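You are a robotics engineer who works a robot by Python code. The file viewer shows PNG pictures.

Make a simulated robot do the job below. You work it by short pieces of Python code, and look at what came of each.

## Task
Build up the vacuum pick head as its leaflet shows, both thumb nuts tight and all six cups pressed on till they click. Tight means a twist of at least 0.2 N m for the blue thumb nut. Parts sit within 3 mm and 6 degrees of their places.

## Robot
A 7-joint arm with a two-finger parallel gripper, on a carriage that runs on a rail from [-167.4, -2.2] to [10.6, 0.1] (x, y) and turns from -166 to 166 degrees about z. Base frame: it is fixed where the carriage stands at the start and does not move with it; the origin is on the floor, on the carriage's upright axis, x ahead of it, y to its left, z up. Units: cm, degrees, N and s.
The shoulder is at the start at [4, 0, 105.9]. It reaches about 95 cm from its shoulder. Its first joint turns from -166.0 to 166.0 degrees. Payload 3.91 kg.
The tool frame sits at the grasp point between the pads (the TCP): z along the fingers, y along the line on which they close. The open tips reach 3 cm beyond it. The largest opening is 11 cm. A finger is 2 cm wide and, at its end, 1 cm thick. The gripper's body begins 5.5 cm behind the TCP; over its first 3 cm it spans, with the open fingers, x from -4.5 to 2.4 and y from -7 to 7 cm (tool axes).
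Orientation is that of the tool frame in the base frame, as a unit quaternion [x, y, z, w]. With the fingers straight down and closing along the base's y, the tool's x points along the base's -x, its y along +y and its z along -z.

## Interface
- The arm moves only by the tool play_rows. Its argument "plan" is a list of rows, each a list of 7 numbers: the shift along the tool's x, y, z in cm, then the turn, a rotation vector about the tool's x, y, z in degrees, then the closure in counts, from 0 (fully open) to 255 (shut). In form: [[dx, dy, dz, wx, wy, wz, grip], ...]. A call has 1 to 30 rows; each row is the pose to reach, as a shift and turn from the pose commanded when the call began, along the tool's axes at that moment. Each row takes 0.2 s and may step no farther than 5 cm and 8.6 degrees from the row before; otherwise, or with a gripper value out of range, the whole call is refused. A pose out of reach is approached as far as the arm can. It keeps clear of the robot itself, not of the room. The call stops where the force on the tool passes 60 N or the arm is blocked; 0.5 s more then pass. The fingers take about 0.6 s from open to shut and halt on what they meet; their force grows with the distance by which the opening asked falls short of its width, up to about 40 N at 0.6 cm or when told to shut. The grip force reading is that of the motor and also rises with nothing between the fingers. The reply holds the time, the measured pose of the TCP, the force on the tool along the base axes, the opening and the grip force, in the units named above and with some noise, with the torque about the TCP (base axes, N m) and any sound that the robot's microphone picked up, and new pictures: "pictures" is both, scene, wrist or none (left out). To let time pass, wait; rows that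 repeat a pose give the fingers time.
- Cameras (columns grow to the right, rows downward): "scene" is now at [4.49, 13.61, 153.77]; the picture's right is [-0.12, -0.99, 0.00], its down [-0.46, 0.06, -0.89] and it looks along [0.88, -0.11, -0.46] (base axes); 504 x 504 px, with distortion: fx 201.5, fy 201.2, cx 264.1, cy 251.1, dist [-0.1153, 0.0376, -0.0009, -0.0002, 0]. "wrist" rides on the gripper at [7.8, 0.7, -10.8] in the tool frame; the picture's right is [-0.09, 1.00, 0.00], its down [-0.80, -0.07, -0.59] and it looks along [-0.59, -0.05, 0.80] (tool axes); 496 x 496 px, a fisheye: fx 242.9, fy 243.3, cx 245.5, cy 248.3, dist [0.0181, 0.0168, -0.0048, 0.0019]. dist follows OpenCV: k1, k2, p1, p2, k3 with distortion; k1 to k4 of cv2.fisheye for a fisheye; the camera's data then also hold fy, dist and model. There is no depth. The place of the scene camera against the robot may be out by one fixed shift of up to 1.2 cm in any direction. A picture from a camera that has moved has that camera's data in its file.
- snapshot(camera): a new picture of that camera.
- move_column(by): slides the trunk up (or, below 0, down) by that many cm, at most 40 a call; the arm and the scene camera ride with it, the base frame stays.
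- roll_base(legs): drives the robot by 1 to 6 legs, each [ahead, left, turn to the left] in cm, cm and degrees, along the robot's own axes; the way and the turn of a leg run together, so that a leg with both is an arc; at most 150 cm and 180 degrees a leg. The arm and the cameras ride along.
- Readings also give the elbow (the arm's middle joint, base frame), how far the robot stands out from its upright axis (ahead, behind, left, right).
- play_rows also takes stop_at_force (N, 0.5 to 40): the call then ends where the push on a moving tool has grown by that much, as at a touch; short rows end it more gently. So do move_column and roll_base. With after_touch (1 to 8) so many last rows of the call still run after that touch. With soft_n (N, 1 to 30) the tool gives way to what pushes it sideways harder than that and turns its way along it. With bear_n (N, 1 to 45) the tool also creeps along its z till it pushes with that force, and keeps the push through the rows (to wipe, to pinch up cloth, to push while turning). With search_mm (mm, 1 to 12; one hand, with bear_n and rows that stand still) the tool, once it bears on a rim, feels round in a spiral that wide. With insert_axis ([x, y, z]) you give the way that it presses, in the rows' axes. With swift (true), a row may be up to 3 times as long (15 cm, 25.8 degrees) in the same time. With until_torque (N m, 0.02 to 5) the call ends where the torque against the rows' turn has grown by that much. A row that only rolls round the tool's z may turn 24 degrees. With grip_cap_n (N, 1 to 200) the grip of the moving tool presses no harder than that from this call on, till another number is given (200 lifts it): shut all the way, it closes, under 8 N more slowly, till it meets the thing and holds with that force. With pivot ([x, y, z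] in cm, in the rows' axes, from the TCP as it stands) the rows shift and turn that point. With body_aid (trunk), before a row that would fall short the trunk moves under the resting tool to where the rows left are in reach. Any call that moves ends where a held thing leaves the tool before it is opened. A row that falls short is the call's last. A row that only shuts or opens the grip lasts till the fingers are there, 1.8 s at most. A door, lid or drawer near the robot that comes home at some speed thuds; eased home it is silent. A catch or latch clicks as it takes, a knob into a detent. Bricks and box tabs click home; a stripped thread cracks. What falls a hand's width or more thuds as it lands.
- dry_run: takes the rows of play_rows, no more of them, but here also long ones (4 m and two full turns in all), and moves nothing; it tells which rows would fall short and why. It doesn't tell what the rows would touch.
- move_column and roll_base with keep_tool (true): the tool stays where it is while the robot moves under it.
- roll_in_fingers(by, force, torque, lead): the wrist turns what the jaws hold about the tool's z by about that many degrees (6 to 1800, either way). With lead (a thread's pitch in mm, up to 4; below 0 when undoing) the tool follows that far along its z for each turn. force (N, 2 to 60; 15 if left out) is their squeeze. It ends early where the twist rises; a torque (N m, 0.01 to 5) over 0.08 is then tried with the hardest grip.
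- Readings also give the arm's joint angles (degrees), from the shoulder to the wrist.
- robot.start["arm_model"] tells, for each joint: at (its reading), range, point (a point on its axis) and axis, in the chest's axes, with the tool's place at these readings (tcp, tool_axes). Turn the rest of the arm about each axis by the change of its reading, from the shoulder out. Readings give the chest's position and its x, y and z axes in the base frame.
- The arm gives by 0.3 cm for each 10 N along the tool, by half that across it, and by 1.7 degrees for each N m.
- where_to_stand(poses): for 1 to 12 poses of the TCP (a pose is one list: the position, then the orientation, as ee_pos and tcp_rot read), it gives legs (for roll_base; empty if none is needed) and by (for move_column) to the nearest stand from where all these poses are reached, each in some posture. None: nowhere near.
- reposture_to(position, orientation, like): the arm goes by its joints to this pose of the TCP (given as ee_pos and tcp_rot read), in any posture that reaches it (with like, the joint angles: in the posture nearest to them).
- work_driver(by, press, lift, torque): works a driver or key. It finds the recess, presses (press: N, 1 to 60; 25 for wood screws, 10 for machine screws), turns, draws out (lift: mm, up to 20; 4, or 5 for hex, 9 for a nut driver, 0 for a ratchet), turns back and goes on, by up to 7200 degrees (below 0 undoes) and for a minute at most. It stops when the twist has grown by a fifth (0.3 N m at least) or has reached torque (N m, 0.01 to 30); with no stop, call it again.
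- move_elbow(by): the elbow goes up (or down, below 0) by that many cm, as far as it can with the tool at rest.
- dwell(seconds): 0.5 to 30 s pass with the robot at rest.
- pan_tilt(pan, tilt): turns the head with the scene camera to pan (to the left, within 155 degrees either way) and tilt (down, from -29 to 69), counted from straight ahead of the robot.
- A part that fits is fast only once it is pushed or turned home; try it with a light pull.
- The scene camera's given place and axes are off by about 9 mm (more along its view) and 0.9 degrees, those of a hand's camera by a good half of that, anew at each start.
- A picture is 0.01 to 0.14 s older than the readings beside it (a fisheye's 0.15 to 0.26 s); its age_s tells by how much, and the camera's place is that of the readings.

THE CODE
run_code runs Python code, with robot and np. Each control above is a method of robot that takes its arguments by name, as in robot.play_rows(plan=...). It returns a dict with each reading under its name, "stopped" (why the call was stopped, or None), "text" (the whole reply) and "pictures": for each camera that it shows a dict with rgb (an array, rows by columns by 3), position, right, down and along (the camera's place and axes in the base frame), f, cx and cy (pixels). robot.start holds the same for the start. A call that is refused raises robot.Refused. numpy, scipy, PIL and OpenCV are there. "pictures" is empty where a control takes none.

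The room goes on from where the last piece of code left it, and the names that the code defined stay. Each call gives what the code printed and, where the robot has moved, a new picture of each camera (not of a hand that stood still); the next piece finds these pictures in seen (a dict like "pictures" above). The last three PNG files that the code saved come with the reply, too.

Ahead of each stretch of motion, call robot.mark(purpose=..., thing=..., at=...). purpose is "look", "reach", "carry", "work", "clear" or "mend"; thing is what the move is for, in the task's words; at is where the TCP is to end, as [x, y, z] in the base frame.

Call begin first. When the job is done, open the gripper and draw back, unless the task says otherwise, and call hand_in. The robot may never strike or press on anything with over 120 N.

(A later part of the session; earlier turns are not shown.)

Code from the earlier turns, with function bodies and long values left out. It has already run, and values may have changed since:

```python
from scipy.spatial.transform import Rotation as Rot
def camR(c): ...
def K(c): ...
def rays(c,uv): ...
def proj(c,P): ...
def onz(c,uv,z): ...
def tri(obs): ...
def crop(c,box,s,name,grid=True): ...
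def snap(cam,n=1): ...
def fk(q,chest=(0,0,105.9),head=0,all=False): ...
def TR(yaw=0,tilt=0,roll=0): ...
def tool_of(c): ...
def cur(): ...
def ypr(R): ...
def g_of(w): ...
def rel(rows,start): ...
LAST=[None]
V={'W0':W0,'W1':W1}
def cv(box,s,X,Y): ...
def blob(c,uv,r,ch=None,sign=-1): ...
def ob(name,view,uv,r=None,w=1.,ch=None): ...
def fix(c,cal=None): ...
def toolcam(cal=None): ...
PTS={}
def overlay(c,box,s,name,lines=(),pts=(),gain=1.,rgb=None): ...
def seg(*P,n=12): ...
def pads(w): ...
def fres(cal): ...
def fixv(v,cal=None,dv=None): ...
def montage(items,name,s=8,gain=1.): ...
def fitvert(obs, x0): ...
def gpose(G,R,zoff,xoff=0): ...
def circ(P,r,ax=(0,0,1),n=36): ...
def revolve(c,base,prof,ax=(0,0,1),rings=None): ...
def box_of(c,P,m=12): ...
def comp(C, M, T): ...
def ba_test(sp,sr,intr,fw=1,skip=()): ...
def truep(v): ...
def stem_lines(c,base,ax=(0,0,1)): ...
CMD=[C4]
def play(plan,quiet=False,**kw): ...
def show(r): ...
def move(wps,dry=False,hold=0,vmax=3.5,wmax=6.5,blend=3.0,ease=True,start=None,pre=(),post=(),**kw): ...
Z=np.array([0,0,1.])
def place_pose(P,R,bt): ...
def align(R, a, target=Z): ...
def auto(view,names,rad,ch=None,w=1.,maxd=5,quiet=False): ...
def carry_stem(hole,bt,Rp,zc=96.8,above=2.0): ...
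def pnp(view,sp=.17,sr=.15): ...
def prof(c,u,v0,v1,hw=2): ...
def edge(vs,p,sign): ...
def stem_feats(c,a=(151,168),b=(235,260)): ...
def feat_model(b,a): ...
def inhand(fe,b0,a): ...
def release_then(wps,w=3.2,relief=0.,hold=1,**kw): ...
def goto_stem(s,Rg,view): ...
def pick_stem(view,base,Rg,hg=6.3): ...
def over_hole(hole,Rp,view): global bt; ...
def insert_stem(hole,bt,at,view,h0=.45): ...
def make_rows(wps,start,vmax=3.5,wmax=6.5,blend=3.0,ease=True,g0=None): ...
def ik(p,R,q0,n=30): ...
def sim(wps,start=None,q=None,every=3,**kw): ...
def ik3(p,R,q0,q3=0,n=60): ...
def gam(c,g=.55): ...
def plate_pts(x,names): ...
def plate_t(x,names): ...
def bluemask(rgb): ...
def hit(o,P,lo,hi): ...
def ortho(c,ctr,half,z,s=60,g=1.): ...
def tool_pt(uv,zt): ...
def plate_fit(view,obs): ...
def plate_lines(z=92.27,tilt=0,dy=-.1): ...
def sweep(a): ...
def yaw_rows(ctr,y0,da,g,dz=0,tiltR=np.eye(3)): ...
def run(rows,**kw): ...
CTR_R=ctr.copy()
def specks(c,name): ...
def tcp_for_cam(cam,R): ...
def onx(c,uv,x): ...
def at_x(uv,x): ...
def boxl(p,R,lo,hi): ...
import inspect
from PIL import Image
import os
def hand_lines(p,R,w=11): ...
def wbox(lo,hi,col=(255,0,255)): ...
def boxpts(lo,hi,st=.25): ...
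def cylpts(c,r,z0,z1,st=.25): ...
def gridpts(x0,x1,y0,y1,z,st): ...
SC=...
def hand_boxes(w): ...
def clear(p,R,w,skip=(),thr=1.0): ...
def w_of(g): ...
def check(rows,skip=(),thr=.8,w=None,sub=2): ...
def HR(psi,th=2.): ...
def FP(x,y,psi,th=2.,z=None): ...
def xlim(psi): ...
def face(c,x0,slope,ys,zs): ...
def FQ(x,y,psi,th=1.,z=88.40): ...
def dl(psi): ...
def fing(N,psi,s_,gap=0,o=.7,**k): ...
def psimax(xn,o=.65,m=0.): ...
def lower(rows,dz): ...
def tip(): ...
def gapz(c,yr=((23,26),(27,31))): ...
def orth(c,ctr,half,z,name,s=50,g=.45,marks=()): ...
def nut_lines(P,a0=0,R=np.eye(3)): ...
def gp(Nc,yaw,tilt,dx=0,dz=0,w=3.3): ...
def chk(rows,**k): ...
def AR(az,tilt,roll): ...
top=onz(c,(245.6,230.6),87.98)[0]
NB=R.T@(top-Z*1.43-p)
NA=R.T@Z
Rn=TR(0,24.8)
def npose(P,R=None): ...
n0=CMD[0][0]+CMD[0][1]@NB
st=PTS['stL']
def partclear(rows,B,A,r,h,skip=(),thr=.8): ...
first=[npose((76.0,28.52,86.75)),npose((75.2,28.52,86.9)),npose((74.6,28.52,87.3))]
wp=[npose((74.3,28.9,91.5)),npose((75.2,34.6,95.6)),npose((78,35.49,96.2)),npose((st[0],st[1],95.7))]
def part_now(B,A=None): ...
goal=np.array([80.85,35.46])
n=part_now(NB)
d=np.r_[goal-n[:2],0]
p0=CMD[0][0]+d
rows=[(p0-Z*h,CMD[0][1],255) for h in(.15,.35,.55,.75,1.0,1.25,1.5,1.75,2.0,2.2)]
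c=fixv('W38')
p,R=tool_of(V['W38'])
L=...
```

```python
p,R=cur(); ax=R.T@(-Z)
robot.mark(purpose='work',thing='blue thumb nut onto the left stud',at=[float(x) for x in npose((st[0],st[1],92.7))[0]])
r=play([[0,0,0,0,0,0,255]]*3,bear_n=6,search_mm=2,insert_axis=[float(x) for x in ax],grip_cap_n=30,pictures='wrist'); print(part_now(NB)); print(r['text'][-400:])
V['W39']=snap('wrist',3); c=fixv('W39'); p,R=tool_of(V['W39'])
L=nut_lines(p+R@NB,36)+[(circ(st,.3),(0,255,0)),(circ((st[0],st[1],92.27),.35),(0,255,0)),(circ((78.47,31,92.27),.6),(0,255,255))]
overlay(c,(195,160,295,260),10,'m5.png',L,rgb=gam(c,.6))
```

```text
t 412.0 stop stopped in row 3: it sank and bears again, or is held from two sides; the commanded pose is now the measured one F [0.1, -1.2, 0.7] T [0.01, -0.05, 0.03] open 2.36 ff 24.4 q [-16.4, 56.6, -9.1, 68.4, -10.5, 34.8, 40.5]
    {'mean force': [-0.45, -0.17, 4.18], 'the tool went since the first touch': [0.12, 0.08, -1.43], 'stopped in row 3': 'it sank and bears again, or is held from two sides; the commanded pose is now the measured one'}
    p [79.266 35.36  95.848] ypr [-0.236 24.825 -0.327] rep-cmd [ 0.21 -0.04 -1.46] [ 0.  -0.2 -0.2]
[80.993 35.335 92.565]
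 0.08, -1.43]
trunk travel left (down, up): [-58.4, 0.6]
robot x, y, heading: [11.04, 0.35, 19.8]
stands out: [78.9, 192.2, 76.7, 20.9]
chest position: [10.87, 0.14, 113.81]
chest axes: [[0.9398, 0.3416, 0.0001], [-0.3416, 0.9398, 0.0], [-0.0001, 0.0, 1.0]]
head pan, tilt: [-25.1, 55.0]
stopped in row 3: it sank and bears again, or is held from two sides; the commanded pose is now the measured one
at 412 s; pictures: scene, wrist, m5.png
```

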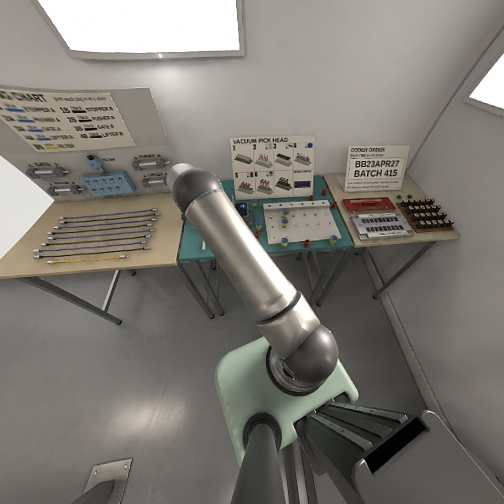

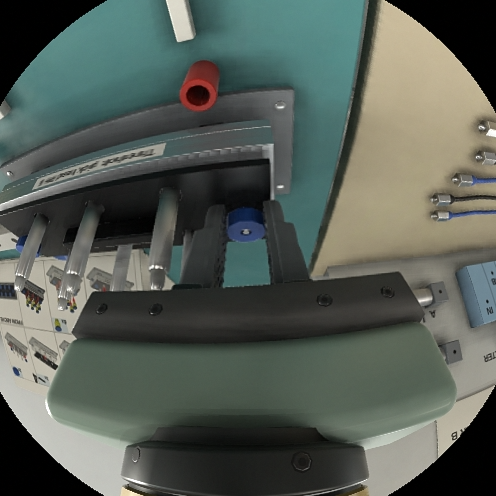

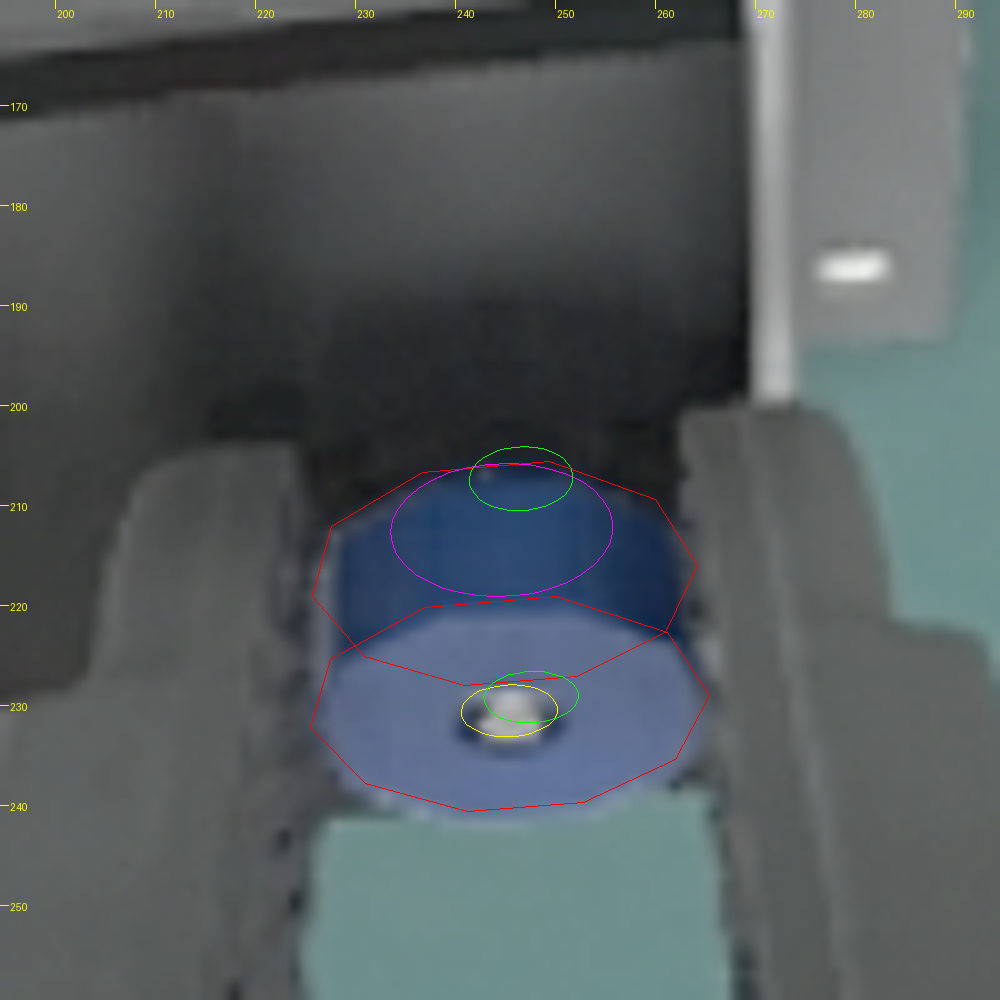

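```python
azL=27.2
def tiltM(az,t): return Rot.from_rotvec(np.radians(t)*np.array([np.sin(np.radians(az)),-np.cos(np.radians(az)),0])).as_matrix()
TL=tiltM(azL,3.0); print(TL@(-Z))
PIV=np.array([80.78,35.42,93.45])
def ctrL(): return PIV-(TL@(-Z))*2.33
GO=g_of(3.4)
p,R=CMD[0]; piv0=np.array([80.95,35.36,93.45]); off0=R.T@(piv0-p); print(off0)
rows=[(p,R,GO)]
tl=[22,17.5,13,9,6,4,3,3,3,3,3,3,3,3]; yw=[1,3,6,10,16,23,32,50,73,96,119,140,155,162]
for t,y in zip(tl,yw):
    f=(24.8-t)/21.8; Rk=tiltM(azL*f,t)@TR(y,0); off=off0*(1-f)+np.array([0,0,2.33])*f
    rows.append((piv0*(1-f)+PIV*f-Rk@off,Rk,GO))
rows+=[rows[-1]]*2
SC['nut2']=cylpts(PIV,1.3,93.0,94.05); check(rows,thr=1.0)
print(robot.dry_run(plan=rel(rows,CMD[0]))['text'])
q=LAST[0]['joint angles']
for p_,R_,g_ in rows[:-2]:
    q,e=ik(p_,R_,q); print(np.round(q),round(e,2))
```

```text
[ 0.047  0.024 -0.999]
[-0.522  0.023  2.884]
fin-/s3 0.28@3  tip+/nut2 0.32@1  tip+/plate 0.36@12  tip-/nut2 0.37@13  tip-/plate 0.41@3  fin+/s3 0.91@12  tip-/s3 0.99@2
every row is in reach
[-16.  57.  -9.  68. -10.  35.  40.] 0.0
[-13.  57.  -5.  66.  -9.  38.  36.] 0.0
[-10.  59.  -1.  61.  -7.  44.  31.] 0.0
[-7. 61.  2. 55. -6. 51. 25.] 0.0
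[-6. 65.  4. 48. -6. 58. 20.] 0.0
[-5. 68.  6. 41. -6. 65. 14.] 0.0
[-5. 71.  7. 36. -7. 70.  7.] 0.0
[-5. 72.  9. 33. -9. 72. -2.] 0.0
[ -4.  73.  12.  33. -12.  72. -19.] 0.0
[ -2.  73.  18.  33. -18.  73. -41.] 0.0
[ -1.  73.  23.  33. -23.  73. -62.] 0.0
[  0.  74.  29.  33. -29.  74. -84.] 0.0
[   1.   75.   33.   33.  -33.   75. -104.] 0.0
[   2.   75.   36.   33.  -36.   75. -118.] 0.0
[   2.   75.   36.   33.  -36.   75. -125.] 0.0
at 412 s; pictures: scene, wrist
```

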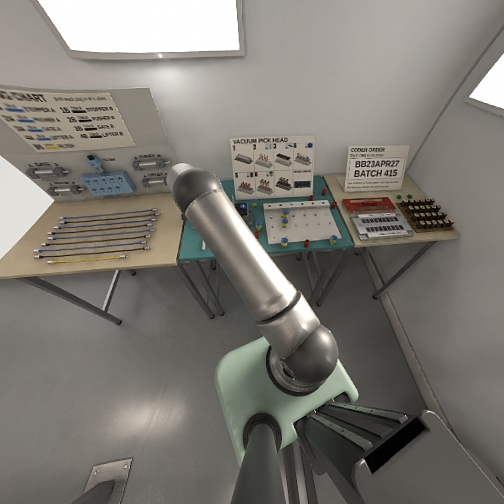

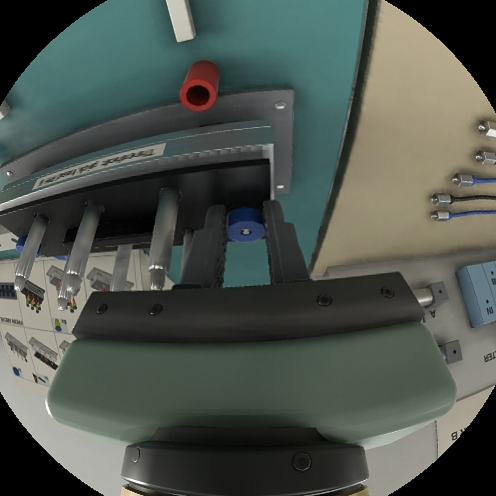

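```python
p,R=CMD[0]
rows=[(p,R,g_of(3.2))]
tl=[22,17,12,8,5,3,3,3,3,3,3,3,3]; yw=[1,4,8,13,19,26,44,67,90,113,135,153,162]; azs=[-3,-8,-8,0,12,azL]+[azL]*7
for t,y,a_ in zip(tl,yw,azs):
    f=(24.8-t)/21.8; Rk=tiltM(a_,t)@TR(y,0); off=off0*(1-f)+np.array([0,0,2.33])*f
    rows.append((piv0*(1-f)+PIV*f-Rk@off,Rk,g_of(3.2) if t>6 else GO))
rows+=[rows[-1]]*2
check(rows,thr=1.0)
robot.mark(purpose='work',thing='blue thumb nut on the left stud: screw it down',at=[float(x) for x in ctrL()])
r=run(rows,pictures='wrist')
V['W40']=snap('wrist',3); c=fixv('W40'); p,R=tool_of(V['W40'])
L=nut_lines((st[0],st[1],92.62),0)+[(seg(p,p+R[:,2]*3),(0,255,0))]
overlay(c,(195,170,295,270),10,'m5.png',L,rgb=gam(c,.6)); print(p+R[:,2]*2.33)
```

```text
tip+/nut2 0.22@0  tip-/nut2 0.31@4  tip+/plate 0.37@10  tip-/plate 0.45@0  fin-/s3 0.67@0  fin+/s3 0.88@11
t 415.8 stop None F [-0.5, 0.6, 0.5] T [-0.01, -0.01, -0.01] open 3.4 ff 0.1 q [-0.8, 73.1, 23.4, 33.6, -23.2, 72.7, -128.2]
    {'mean force': [-0.09, 0.32, -0.07]}
    p [80.698 35.372 95.831] ypr [161.945  -2.092  -2.278] rep-cmd [0.03 0.01 0.05] [-0.   0.  -0.1]
[80.807 35.433 93.505]
at 416 s; pictures: scene, wrist, m5.png
```

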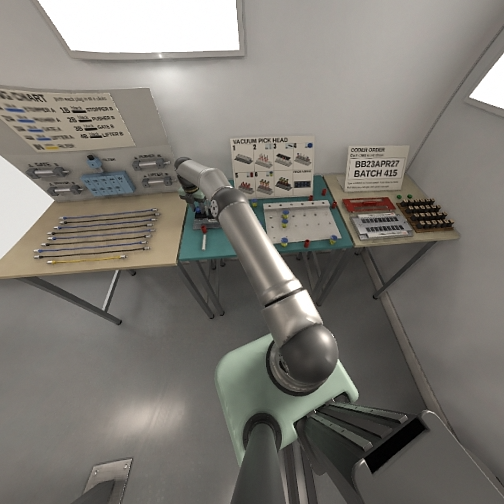

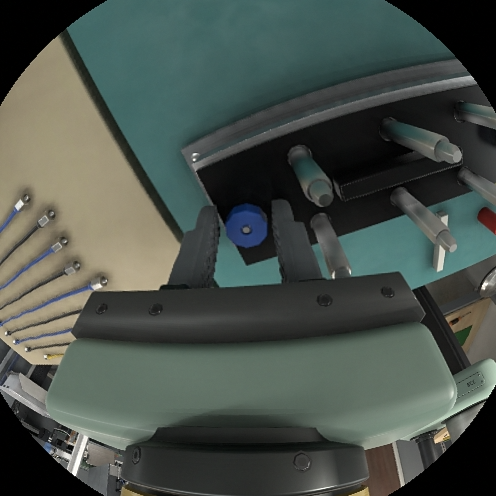

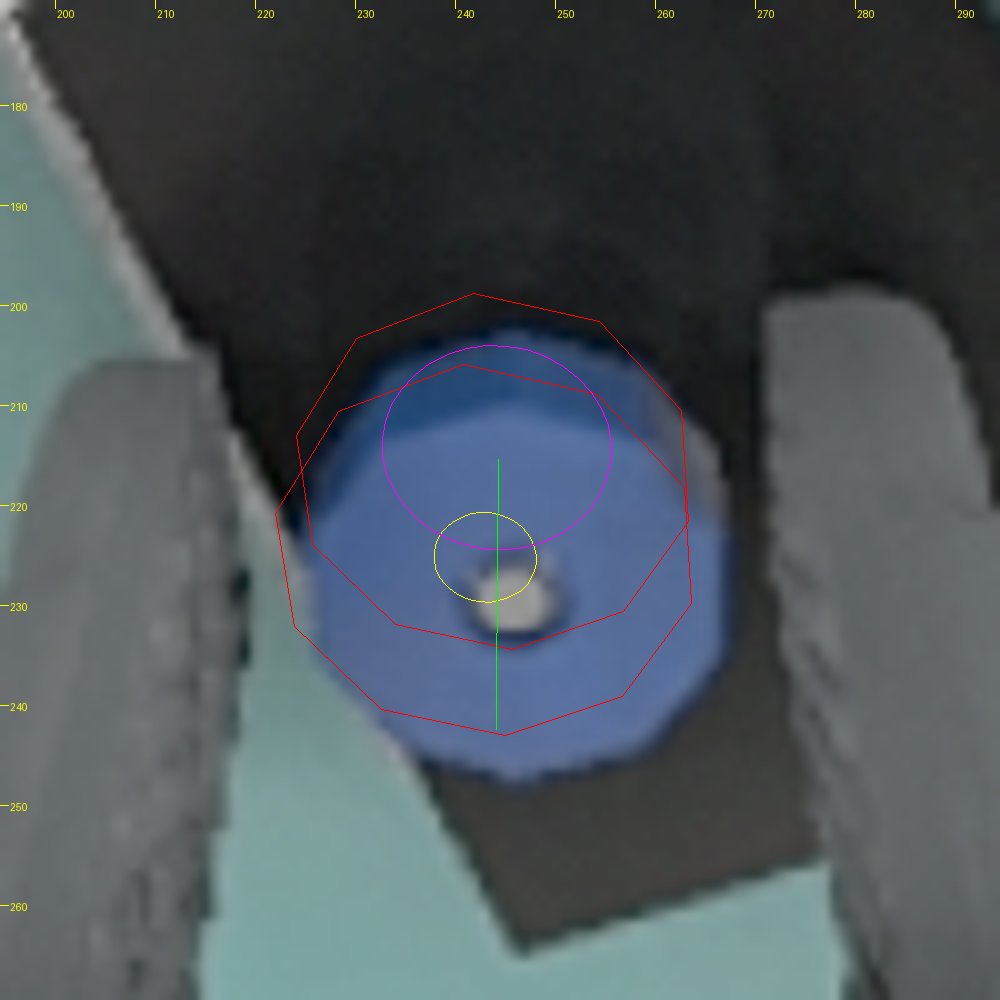

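```python
PIV=PIV+np.array([-.25,-.07,.03])
C=ctrL()
r=run([(C,TL@TR(162,0),GO),(C,TL@TR(162,0),255),(C,TL@TR(162,0),255)],grip_cap_n=15)
r=run(yaw_rows(C,162,-288,255,-.08,TL),until_torque=.12,pictures='wrist')
V['W41']=snap('wrist',3); c=fixv('W41'); p,R=tool_of(V['W41'])
L=nut_lines((st[0],st[1],92.54),0)+[(seg(p,p+R[:,2]*3),(0,255,0))]
overlay(c,(195,170,295,270),10,'m5.png',L,rgb=gam(c,.6)); print(p+R[:,2]*2.33)
```

```text
t 417.6 stop None F [1.2, 4.0, 0.6] T [-0.02, 0.04, 0.01] open 2.55 ff 12.3 q [-0.7, 72.9, 23.4, 34.1, -23.2, 72.8, -128.1]
    {'mean force': [1.82, 2.73, 0.41]}
    p [80.54  35.507 95.679] ypr [161.977  -1.936  -2.164] rep-cmd [ 0.12  0.21 -0.13] [ 0.   0.2 -0. ]
t 421.6 stop None F [1.7, -1.1, -0.2] T [-0.03, -0.03, 0.01] open 2.49 ff 11.7 q [-12.1, 72.3, -16.9, 34.1, 17.0, 72.0, 148.4]
    p [80.506 35.389 95.752] ypr [-126.282   -2.712    1.339] rep-cmd [0.08 0.1  0.02] [-0.3 -0.  -0. ]
[80.615 35.446 93.425]
at 422 s; pictures: scene, wrist, m5.png
```

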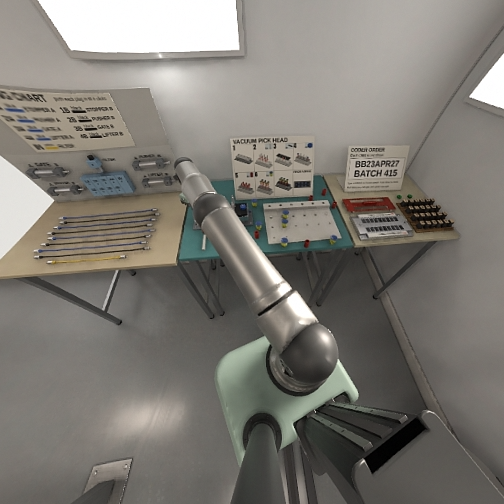

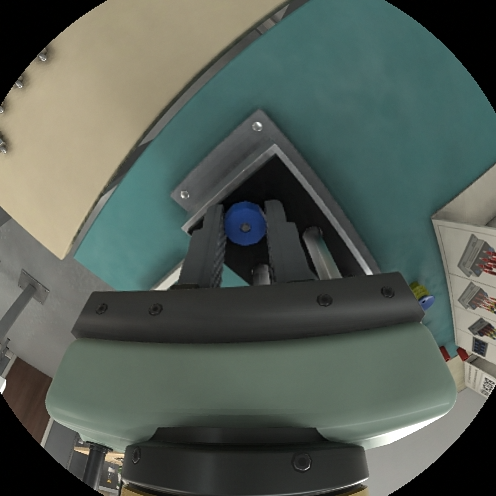

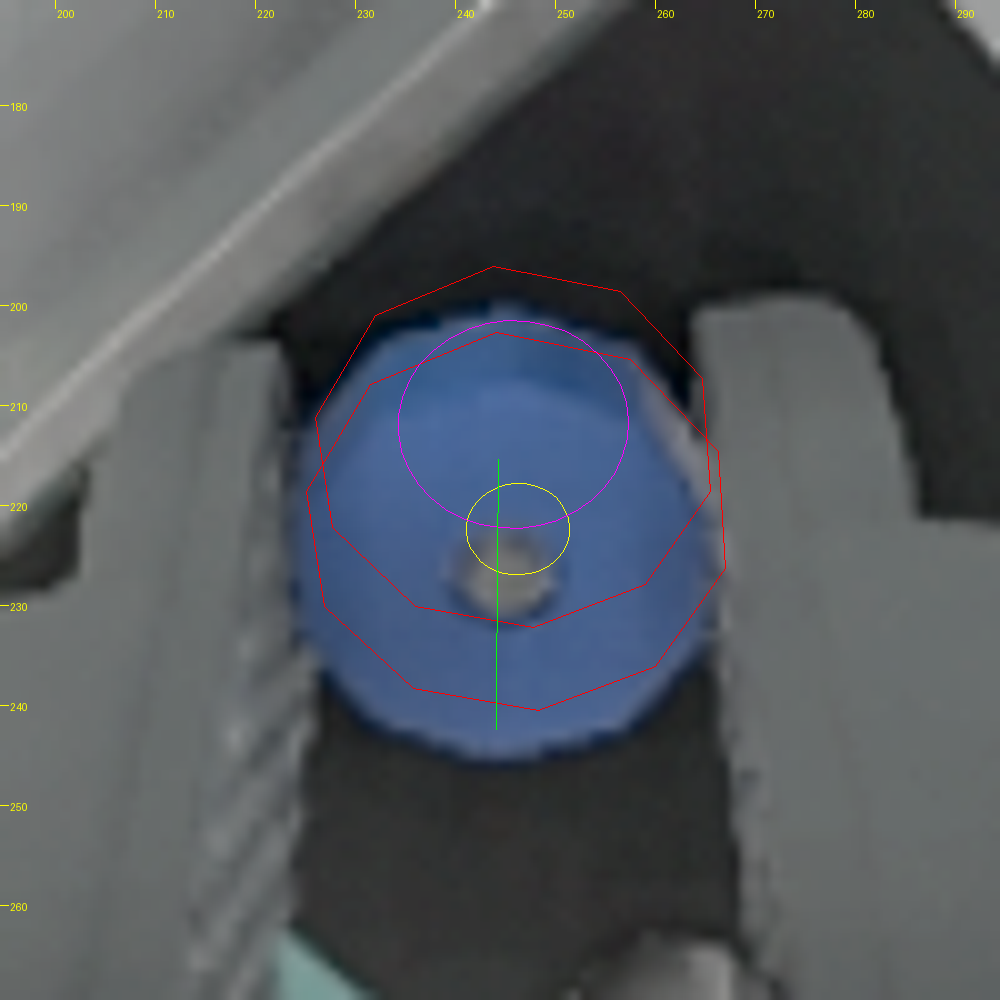

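```python
PIV=PIV+np.array([.04,.06,.1]); C=ctrL()
def strokeL(da=-288,y0=162,yend=-126,ut=.12,dz=-.08,cap=15):
    r=run([(CMD[0][0],CMD[0][1],GO)]+yaw_rows(C,yend,y0-yend,GO,0,TL)+[(C,TL@TR(y0,0),255)],grip_cap_n=cap,quiet=True)
    print('grip',r['opening'],r['wrist_force'])
    return run(yaw_rows(C,y0,da,255,dz,TL),until_torque=ut)
turned=288
for k in range(3):
    r=strokeL(); 
    if r['stopped']: break
    turned+=288
print(turned)
V['W42']=snap('wrist',3); c=fixv('W42'); p,R=tool_of(V['W42'])
overlay(c,(175,150,315,290),7,'m5.png',[],rgb=gam(c,.6)); print(p+R[:,2]*2.33)
```

```text
grip 2.38 [0.7, -1.8, -0.7]
t 430.9 stop None F [-0.4, -2.6, 0.5] T [-0.01, -0.04, -0.03] open 2.35 ff 11.7 q [-12.3, 72.5, -18.2, 33.9, 18.3, 72.5, 148.0]
    p [80.472 35.261 95.766] ypr [-126.227   -2.522    1.289] rep-cmd [ 0.01 -0.09 -0.06] [-0.3  0.2 -0.1]
grip 2.54 [-0.2, -2.2, 0.0]
t 439.8 stop None F [7.5, 3.2, -0.1] T [0.05, -0.13, 0.03] open 2.38 ff 11.7 q [-12.0, 72.1, -16.9, 34.4, 17.4, 71.4, 148.2]
    p [80.649 35.56  95.853] ypr [-126.092   -3.342    1.279] rep-cmd [0.19 0.21 0.03] [-0.1 -0.7 -0.1]
grip 2.55 [0.5, 0.5, 1.1]
t 449.0 stop None F [8.7, 3.0, 0.1] T [0.04, -0.17, -0.01] open 2.39 ff 12.0 q [-12.4, 72.4, -18.1, 33.9, 18.3, 72.0, 148.3]
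    p [80.744 35.651 95.875] ypr [-126.405   -2.92     1.441] rep-cmd [0.28 0.3  0.05] [-0.4 -0.2  0.1]
1152
[80.862 35.711 93.548]
at 449 s; pictures: scene, wrist, m5.png
```

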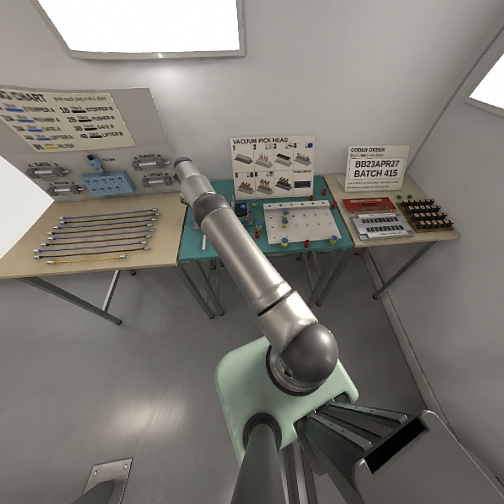

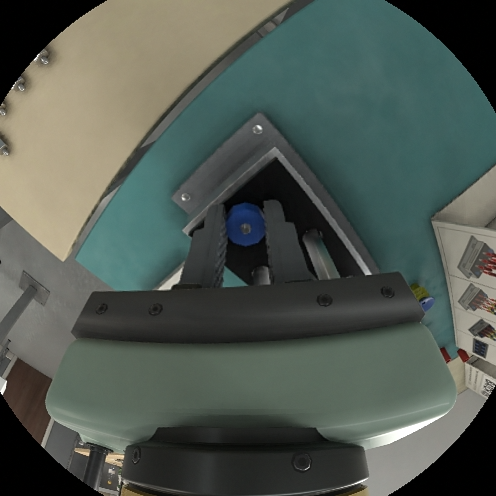

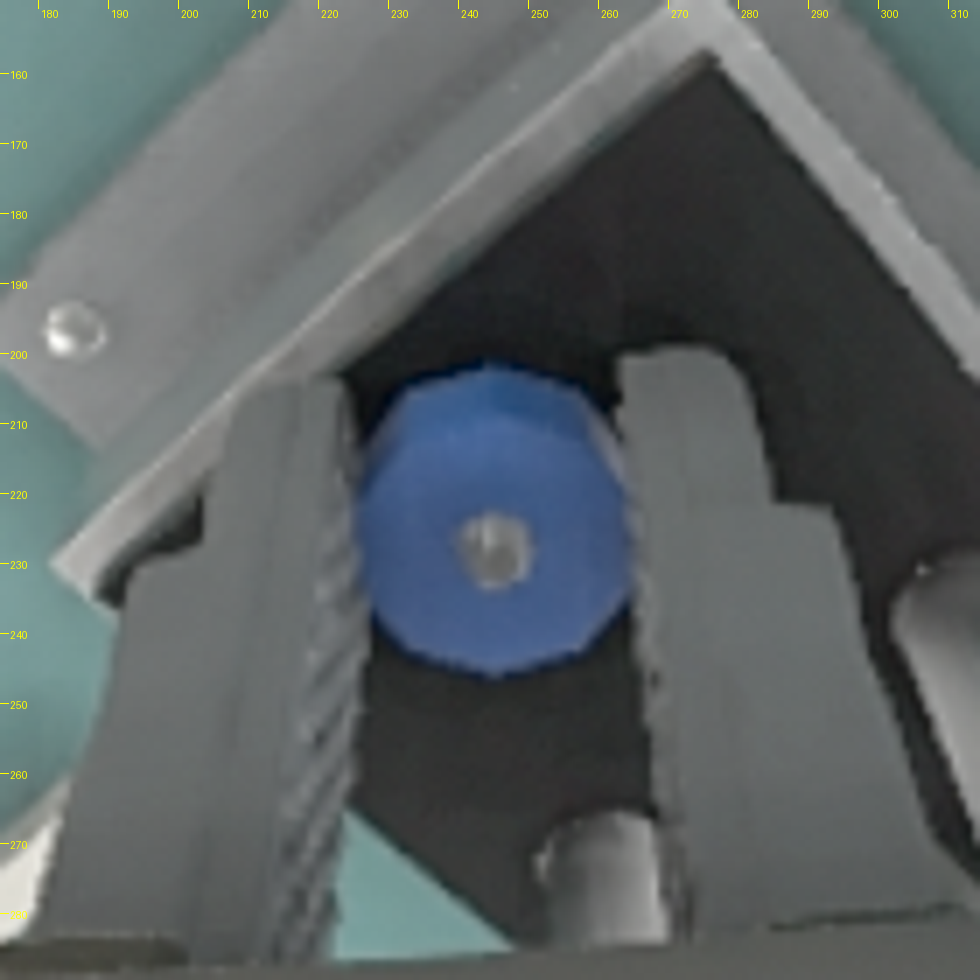

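```python
PIV=PIV+np.array([.06,.03,-.08]); C=ctrL()
r=run([(CMD[0][0],CMD[0][1],GO)]+yaw_rows(C,-126,288,GO,0,TL)+[(C,TL@TR(162,0),255)],grip_cap_n=20,quiet=True)
print('grip',r['opening'],r['wrist_force'],r['finger_force'])
ang=np.r_[10,30,52,74,96,116,132,144,np.arange(152,289,8)]
rows=[(C-Z*.06*a/288,TL@TR(162-a,0),255) for a in ang]
r=run(rows,until_torque=.3,pictures='wrist'); print(r['text'][-300:])
p,R=cur(); print('yaw',ypr(TL.T@R))
V['W43']=snap('wrist',3)
```

```text
grip 2.5 [-1.8, -4.9, 1.0] 17.8
t 460.0 stop None F [0.3, -2.3, -0.5] T [-0.11, -0.03, 0.02] open 2.49 ff 17.2 q [-12.3, 72.8, -18.4, 33.3, 18.6, 72.6, 148.0]
    p [80.584 35.393 95.719] ypr [-126.153   -2.666    1.144] rep-cmd [ 0.06  0.01 -0.05] [-0.2  0.  -0.2]
's z of: [30.0, -330.0]
trunk travel left (down, up): [-58.4, 0.6]
robot x, y, heading: [11.04, 0.35, 19.8]
stands out: [86.3, 192.2, 76.7, 20.9]
chest position: [10.96, 0.11, 113.88]
chest axes: [[0.9399, 0.3415, 0.0001], [-0.3415, 0.9399, 0.0002], [0.0, -0.0002, 1.0]]
head pan, tilt: [-25.1, 55.0]
yaw [-126.184    0.016   -0.201]
at 460 s; pictures: scene, wrist
```

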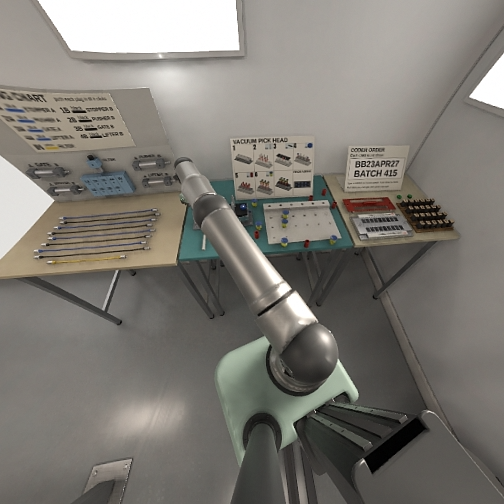

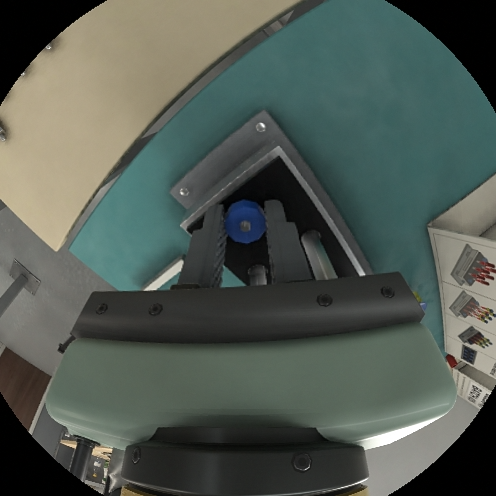

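```python
ims=[]
for v in('W41','W42','W43','W28','W27'):
    crop(gam(V[v],.6),(215,195,275,255),6,'_t.png'); ims.append(Image.open('_t.png').copy())
M=Image.new('RGB',(360*5,360))
for i,im in enumerate(ims): M.paste(im,(360*i,0))
M.save('m5.png'); os.remove('_t.png')
c=fixv('W43')
L=[(seg((76.62,12.5,91.33),(76.45,37.55,91.33),(85.4,37.67,91.33),(85.5,12.56,91.33),n=30),(0,255,0))]
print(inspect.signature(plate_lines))
overlay(c,(130,90,400,310),5,'m6.png',L,rgb=gam(c,.55))
```

```text
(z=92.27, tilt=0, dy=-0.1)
at 460 s; pictures: m5.png, m6.png
```

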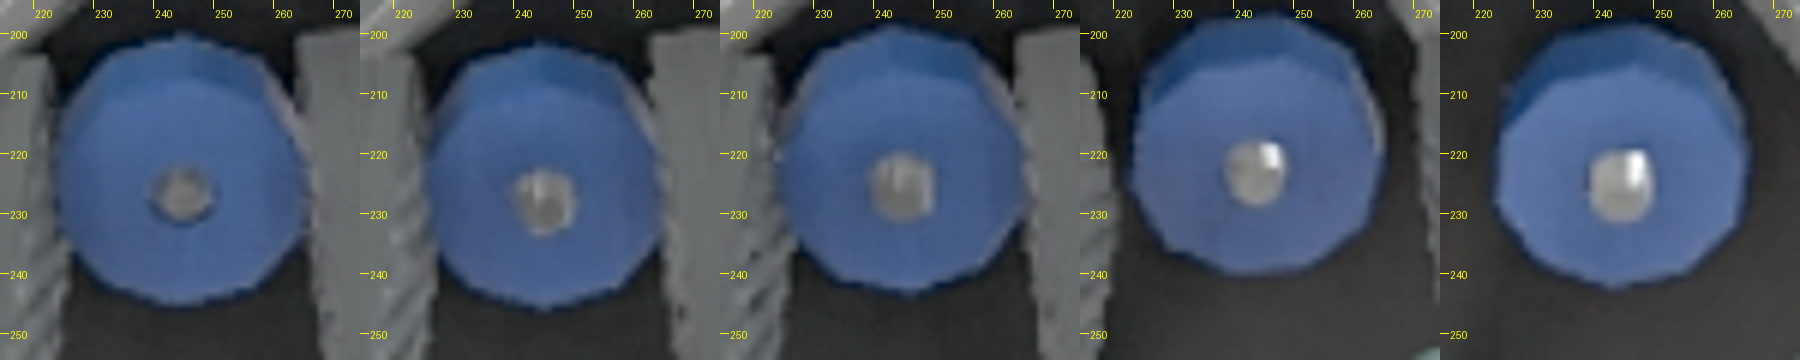

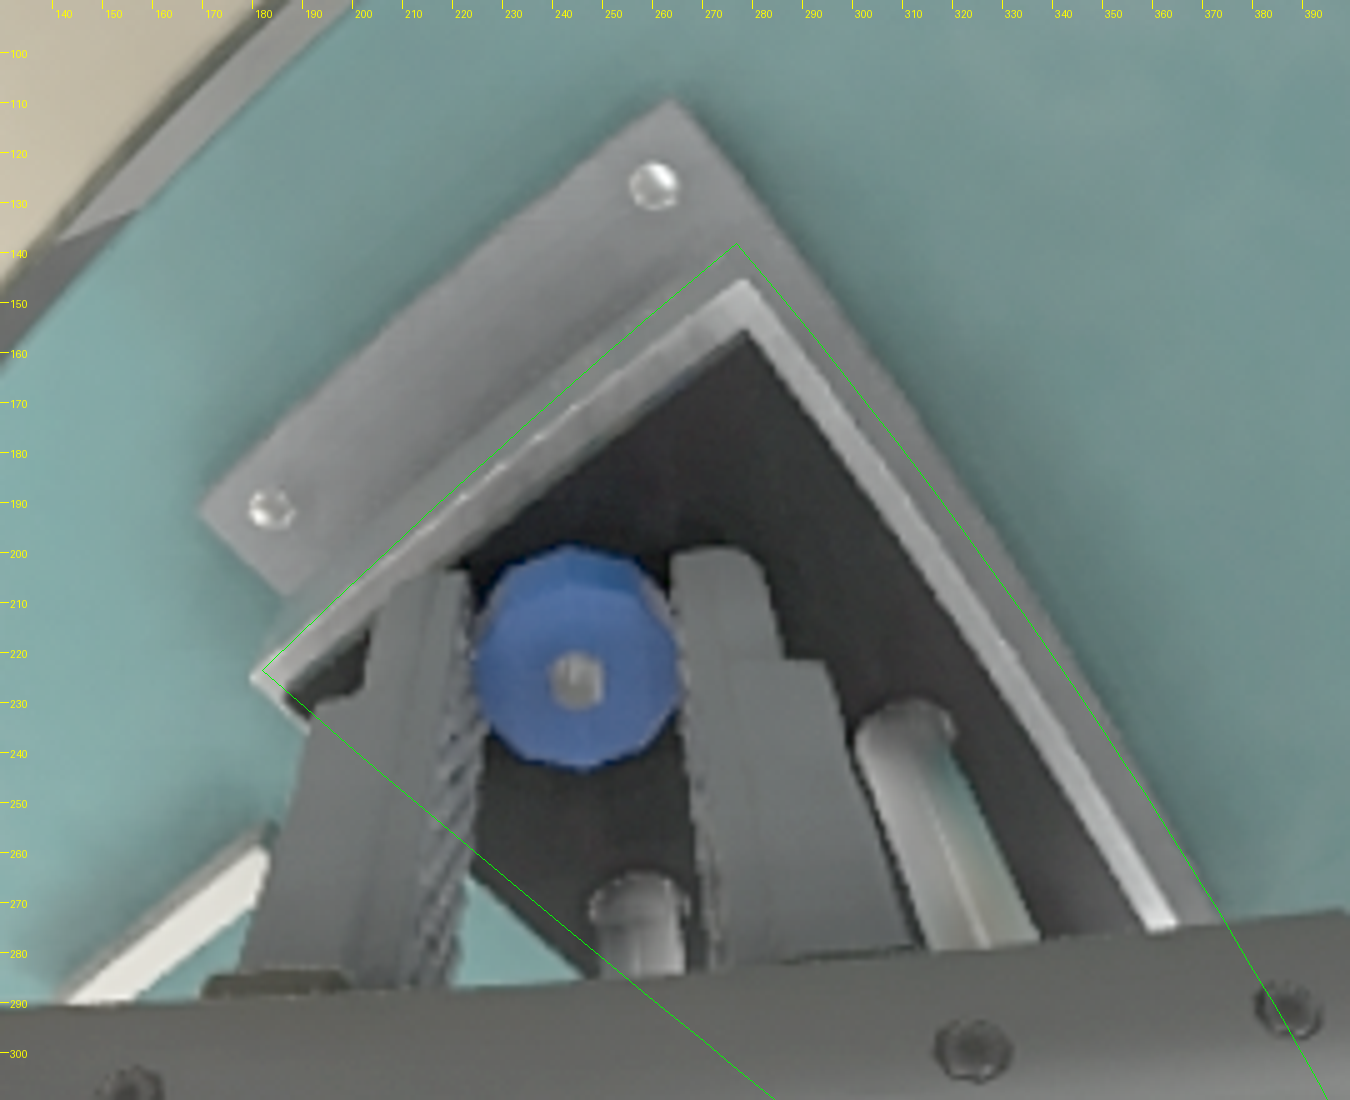

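```python
PIV=PIV+np.array([-.03,-.06,.02]); C=ctrL()
r=run([(CMD[0][0],CMD[0][1],GO)]+yaw_rows(C,-126,288,GO,0,TL)+[(C,TL@TR(162,0),255)],grip_cap_n=20,quiet=True)
print('grip',r['opening'],r['wrist_force'],r['finger_force'])
ang=np.r_[6,np.linspace(16,284,28),288]
rows=[(C-Z*.04*a/288,TL@TR(162-a,0),255) for a in ang]
r=run(rows,until_torque=.3,pictures='wrist'); print(r['text'][-300:])
p,R=cur(); print('yaw',ypr(TL.T@R))
V['W44']=snap('wrist',3)
overlay(V['W44'],(130,90,400,310),5,'m6.png',[],rgb=gam(V['W44'],.55))
```

```text
grip 2.49 [0.8, 0.8, -0.3] 17.2
t 470.2 stop stopped in row 21: the torque grew by the amount asked; the commanded pose is now the measured one F [-1.0, -0.2, 0.6] T [-0.16, 0.14, -0.06] open 2.36 ff 19.3 q [-8.5, 72.2, -4.7, 32.9, 4.7, 72.3, 45.4]
    {'stopped in row 21': 'the torque grew by the amount asked; the commanded pose is now the measured one'}
    p [80.538 35.38  95.886] ypr [-19.513   1.772   2.064] rep-cmd [0.05 0.06 0.08] [106.5   4.4   0.7]
, 19.8]
stands out: [82.6, 192.1, 76.7, 20.9]
chest position: [10.94, 0.13, 113.88]
chest axes: [[0.9398, 0.3418, 0.0001], [-0.3418, 0.9398, -0.0001], [-0.0001, 0.0, 1.0]]
head pan, tilt: [-25.1, 55.0]
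stopped in row 21: the torque grew by the amount asked; the commanded pose is now the measured one
yaw [-19.485  -0.286  -0.119]
at 470 s; pictures: scene, wrist, m6.png
```

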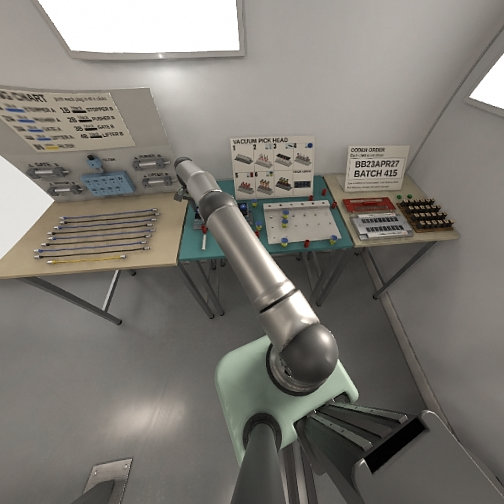

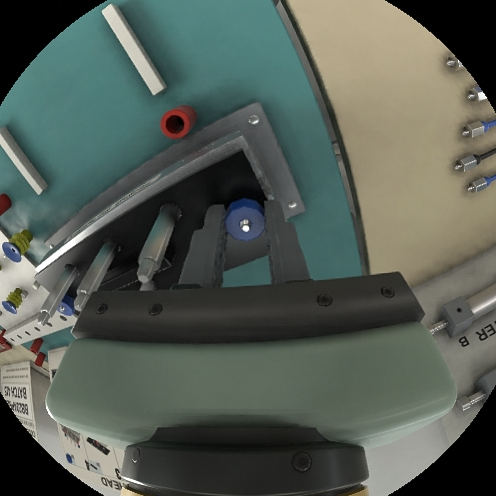

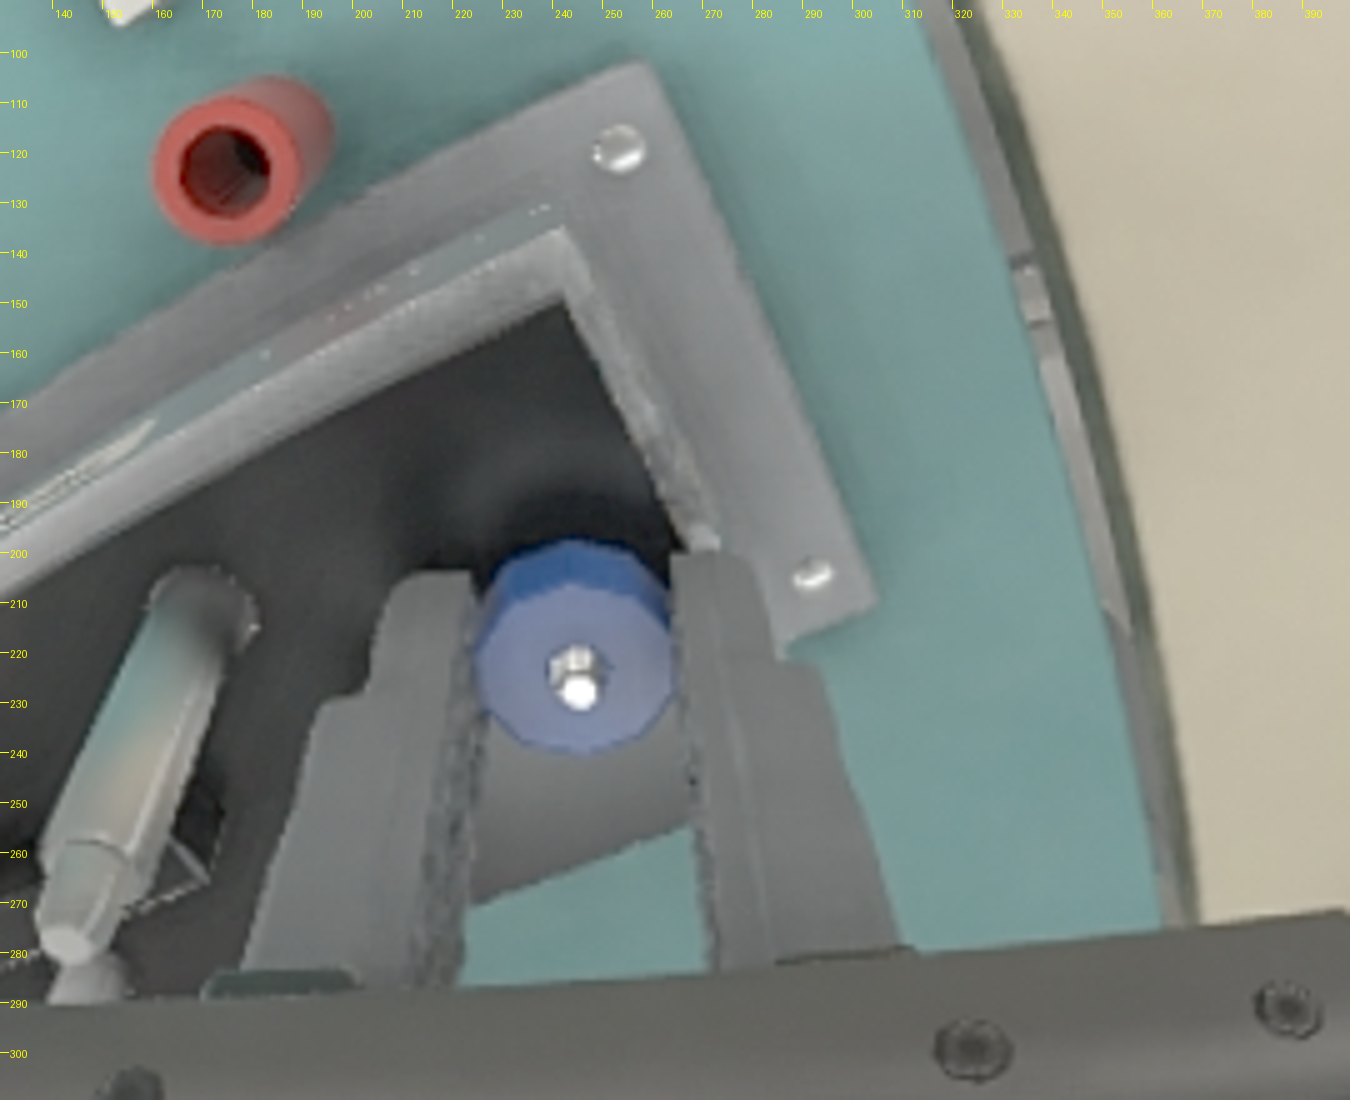

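```python
y_before=ypr(TL.T@cur()[1])[0]
r=play([[0,0,0,0,0,a,255] for a in(1,2,3,3,3)],grip_cap_n=30)
print(r['ft_torque'], y_before, ypr(TL.T@cur()[1])[0])
```

```text
t 471.2 stop None F [-5.3, -2.8, 0.6] T [-0.19, 0.1, 0.28] open 2.34 ff 30.7 q [-8.7, 72.7, -5.1, 32.0, 5.0, 73.1, 48.0]
    {'mean force': [-3.29, -2.05, 0.32]}
    p [80.538 35.362 95.794] ypr [-22.252   1.536   1.839] rep-cmd [ 0.   -0.02 -0.09] [ 0.3 -0.1 -0.3]
[-0.19, 0.1, 0.28] -19.484796012990724 -22.22984456662327
at 471 s; pictures: scene, wrist
```

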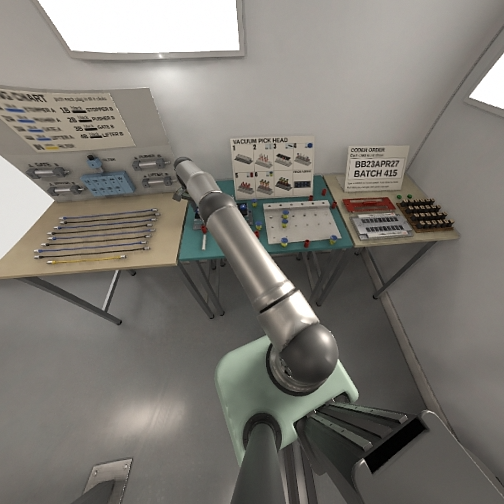

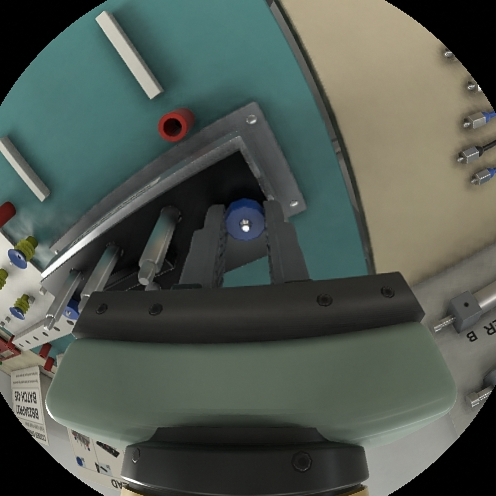

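```python
print(CTR_R)
p,R=CMD[0]
CR=np.array([80.94,14.66,95.72])
wp=[(p+np.array([-.1,0,4.2]),tiltM(azL,3.5)@TR(-18,0),GO),(np.array([80.2,33.2,103.2]),tiltM(azL,3)@TR(-5,0),GO),(np.array([80.8,17,103.4]),TR(62,0),GO),(np.array([CR[0],CR[1],100.6]),TR(77,0),GO),(CR,TR(77,0),GO)]
rows=make_rows(wp,CMD[0],g0=GO,wmax=7.5); check(rows,thr=1.0); print(len(rows)); print(robot.dry_run(plan=rel(rows,CMD[0]))['text'])
```

```text
[80.943 14.658 95.76 ]
tip-/nut1 0.29@17  tip-/nut2 0.44@0  tip+/plate 0.45@18  tip-/plate 0.45@18  tip+/nut2 0.46@0  tip+/nut1 0.51@17  tip-/s3 0.55@2  tip+/s1 0.86@13
19
every row is in reach
at 471 s; pictures: scene, wrist
```

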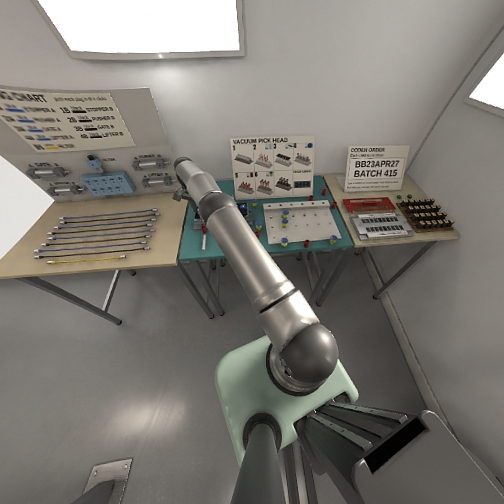

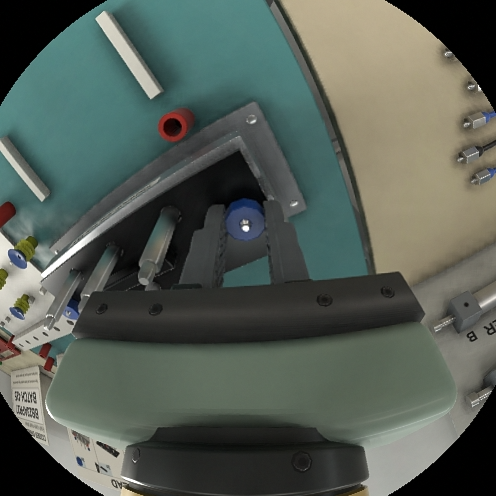

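```python
G2=g_of(3.7)
wp=[(p+np.array([-.1,0,5.6]),tiltM(azL,3.5)@TR(-18,0),GO),(np.array([80.2,33.2,103.8]),tiltM(azL,3)@TR(-5,0),GO),(np.array([80.8,16.5,103.8]),TR(62,0),G2),(np.array([CR[0],CR[1],101.2]),TR(77,0),G2),(CR,TR(77,0),G2)]
rows=make_rows(wp,CMD[0],g0=GO,wmax=7.5); check(rows,thr=1.0)
robot.mark(purpose='reach',thing='blue thumb nut on the right stud',at=[float(x) for x in CR])
r=release_then(wp,w=3.4,hold=2,wmax=7.5)
V['W45']=snap('wrist',3); c=fixv('W45'); p,R=tool_of(V['W45'])
L=nut_lines((81.05,14.65,92.27),77+90)+[(seg(p,p+R[:,2]*3),(0,255,0))]
overlay(c,(195,170,295,270),10,'m5.png',L,rgb=gam(c,.6))
```

```text
tip-/nut2 0.43@0  tip-/nut1 0.44@18  tip+/nut2 0.45@0  tip+/plate 0.45@19  tip-/plate 0.45@19  tip+/nut1 0.66@18
t 476.2 stop None F [0.4, -0.1, -0.4] T [0.02, -0.04, 0.02] open 3.67 ff 0.0 q [14.4, 58.8, 11.3, 61.2, -11.1, 60.8, -60.0]
    {'mean force': [-0.26, 0.07, 0.19]}
    p [80.989 14.65  95.691] ypr [76.858  0.002 -0.083] rep-cmd [ 0.05 -0.01 -0.03] [-0.1  0.  -0.1]
at 476 s; pictures: scene, wrist, m5.png
```

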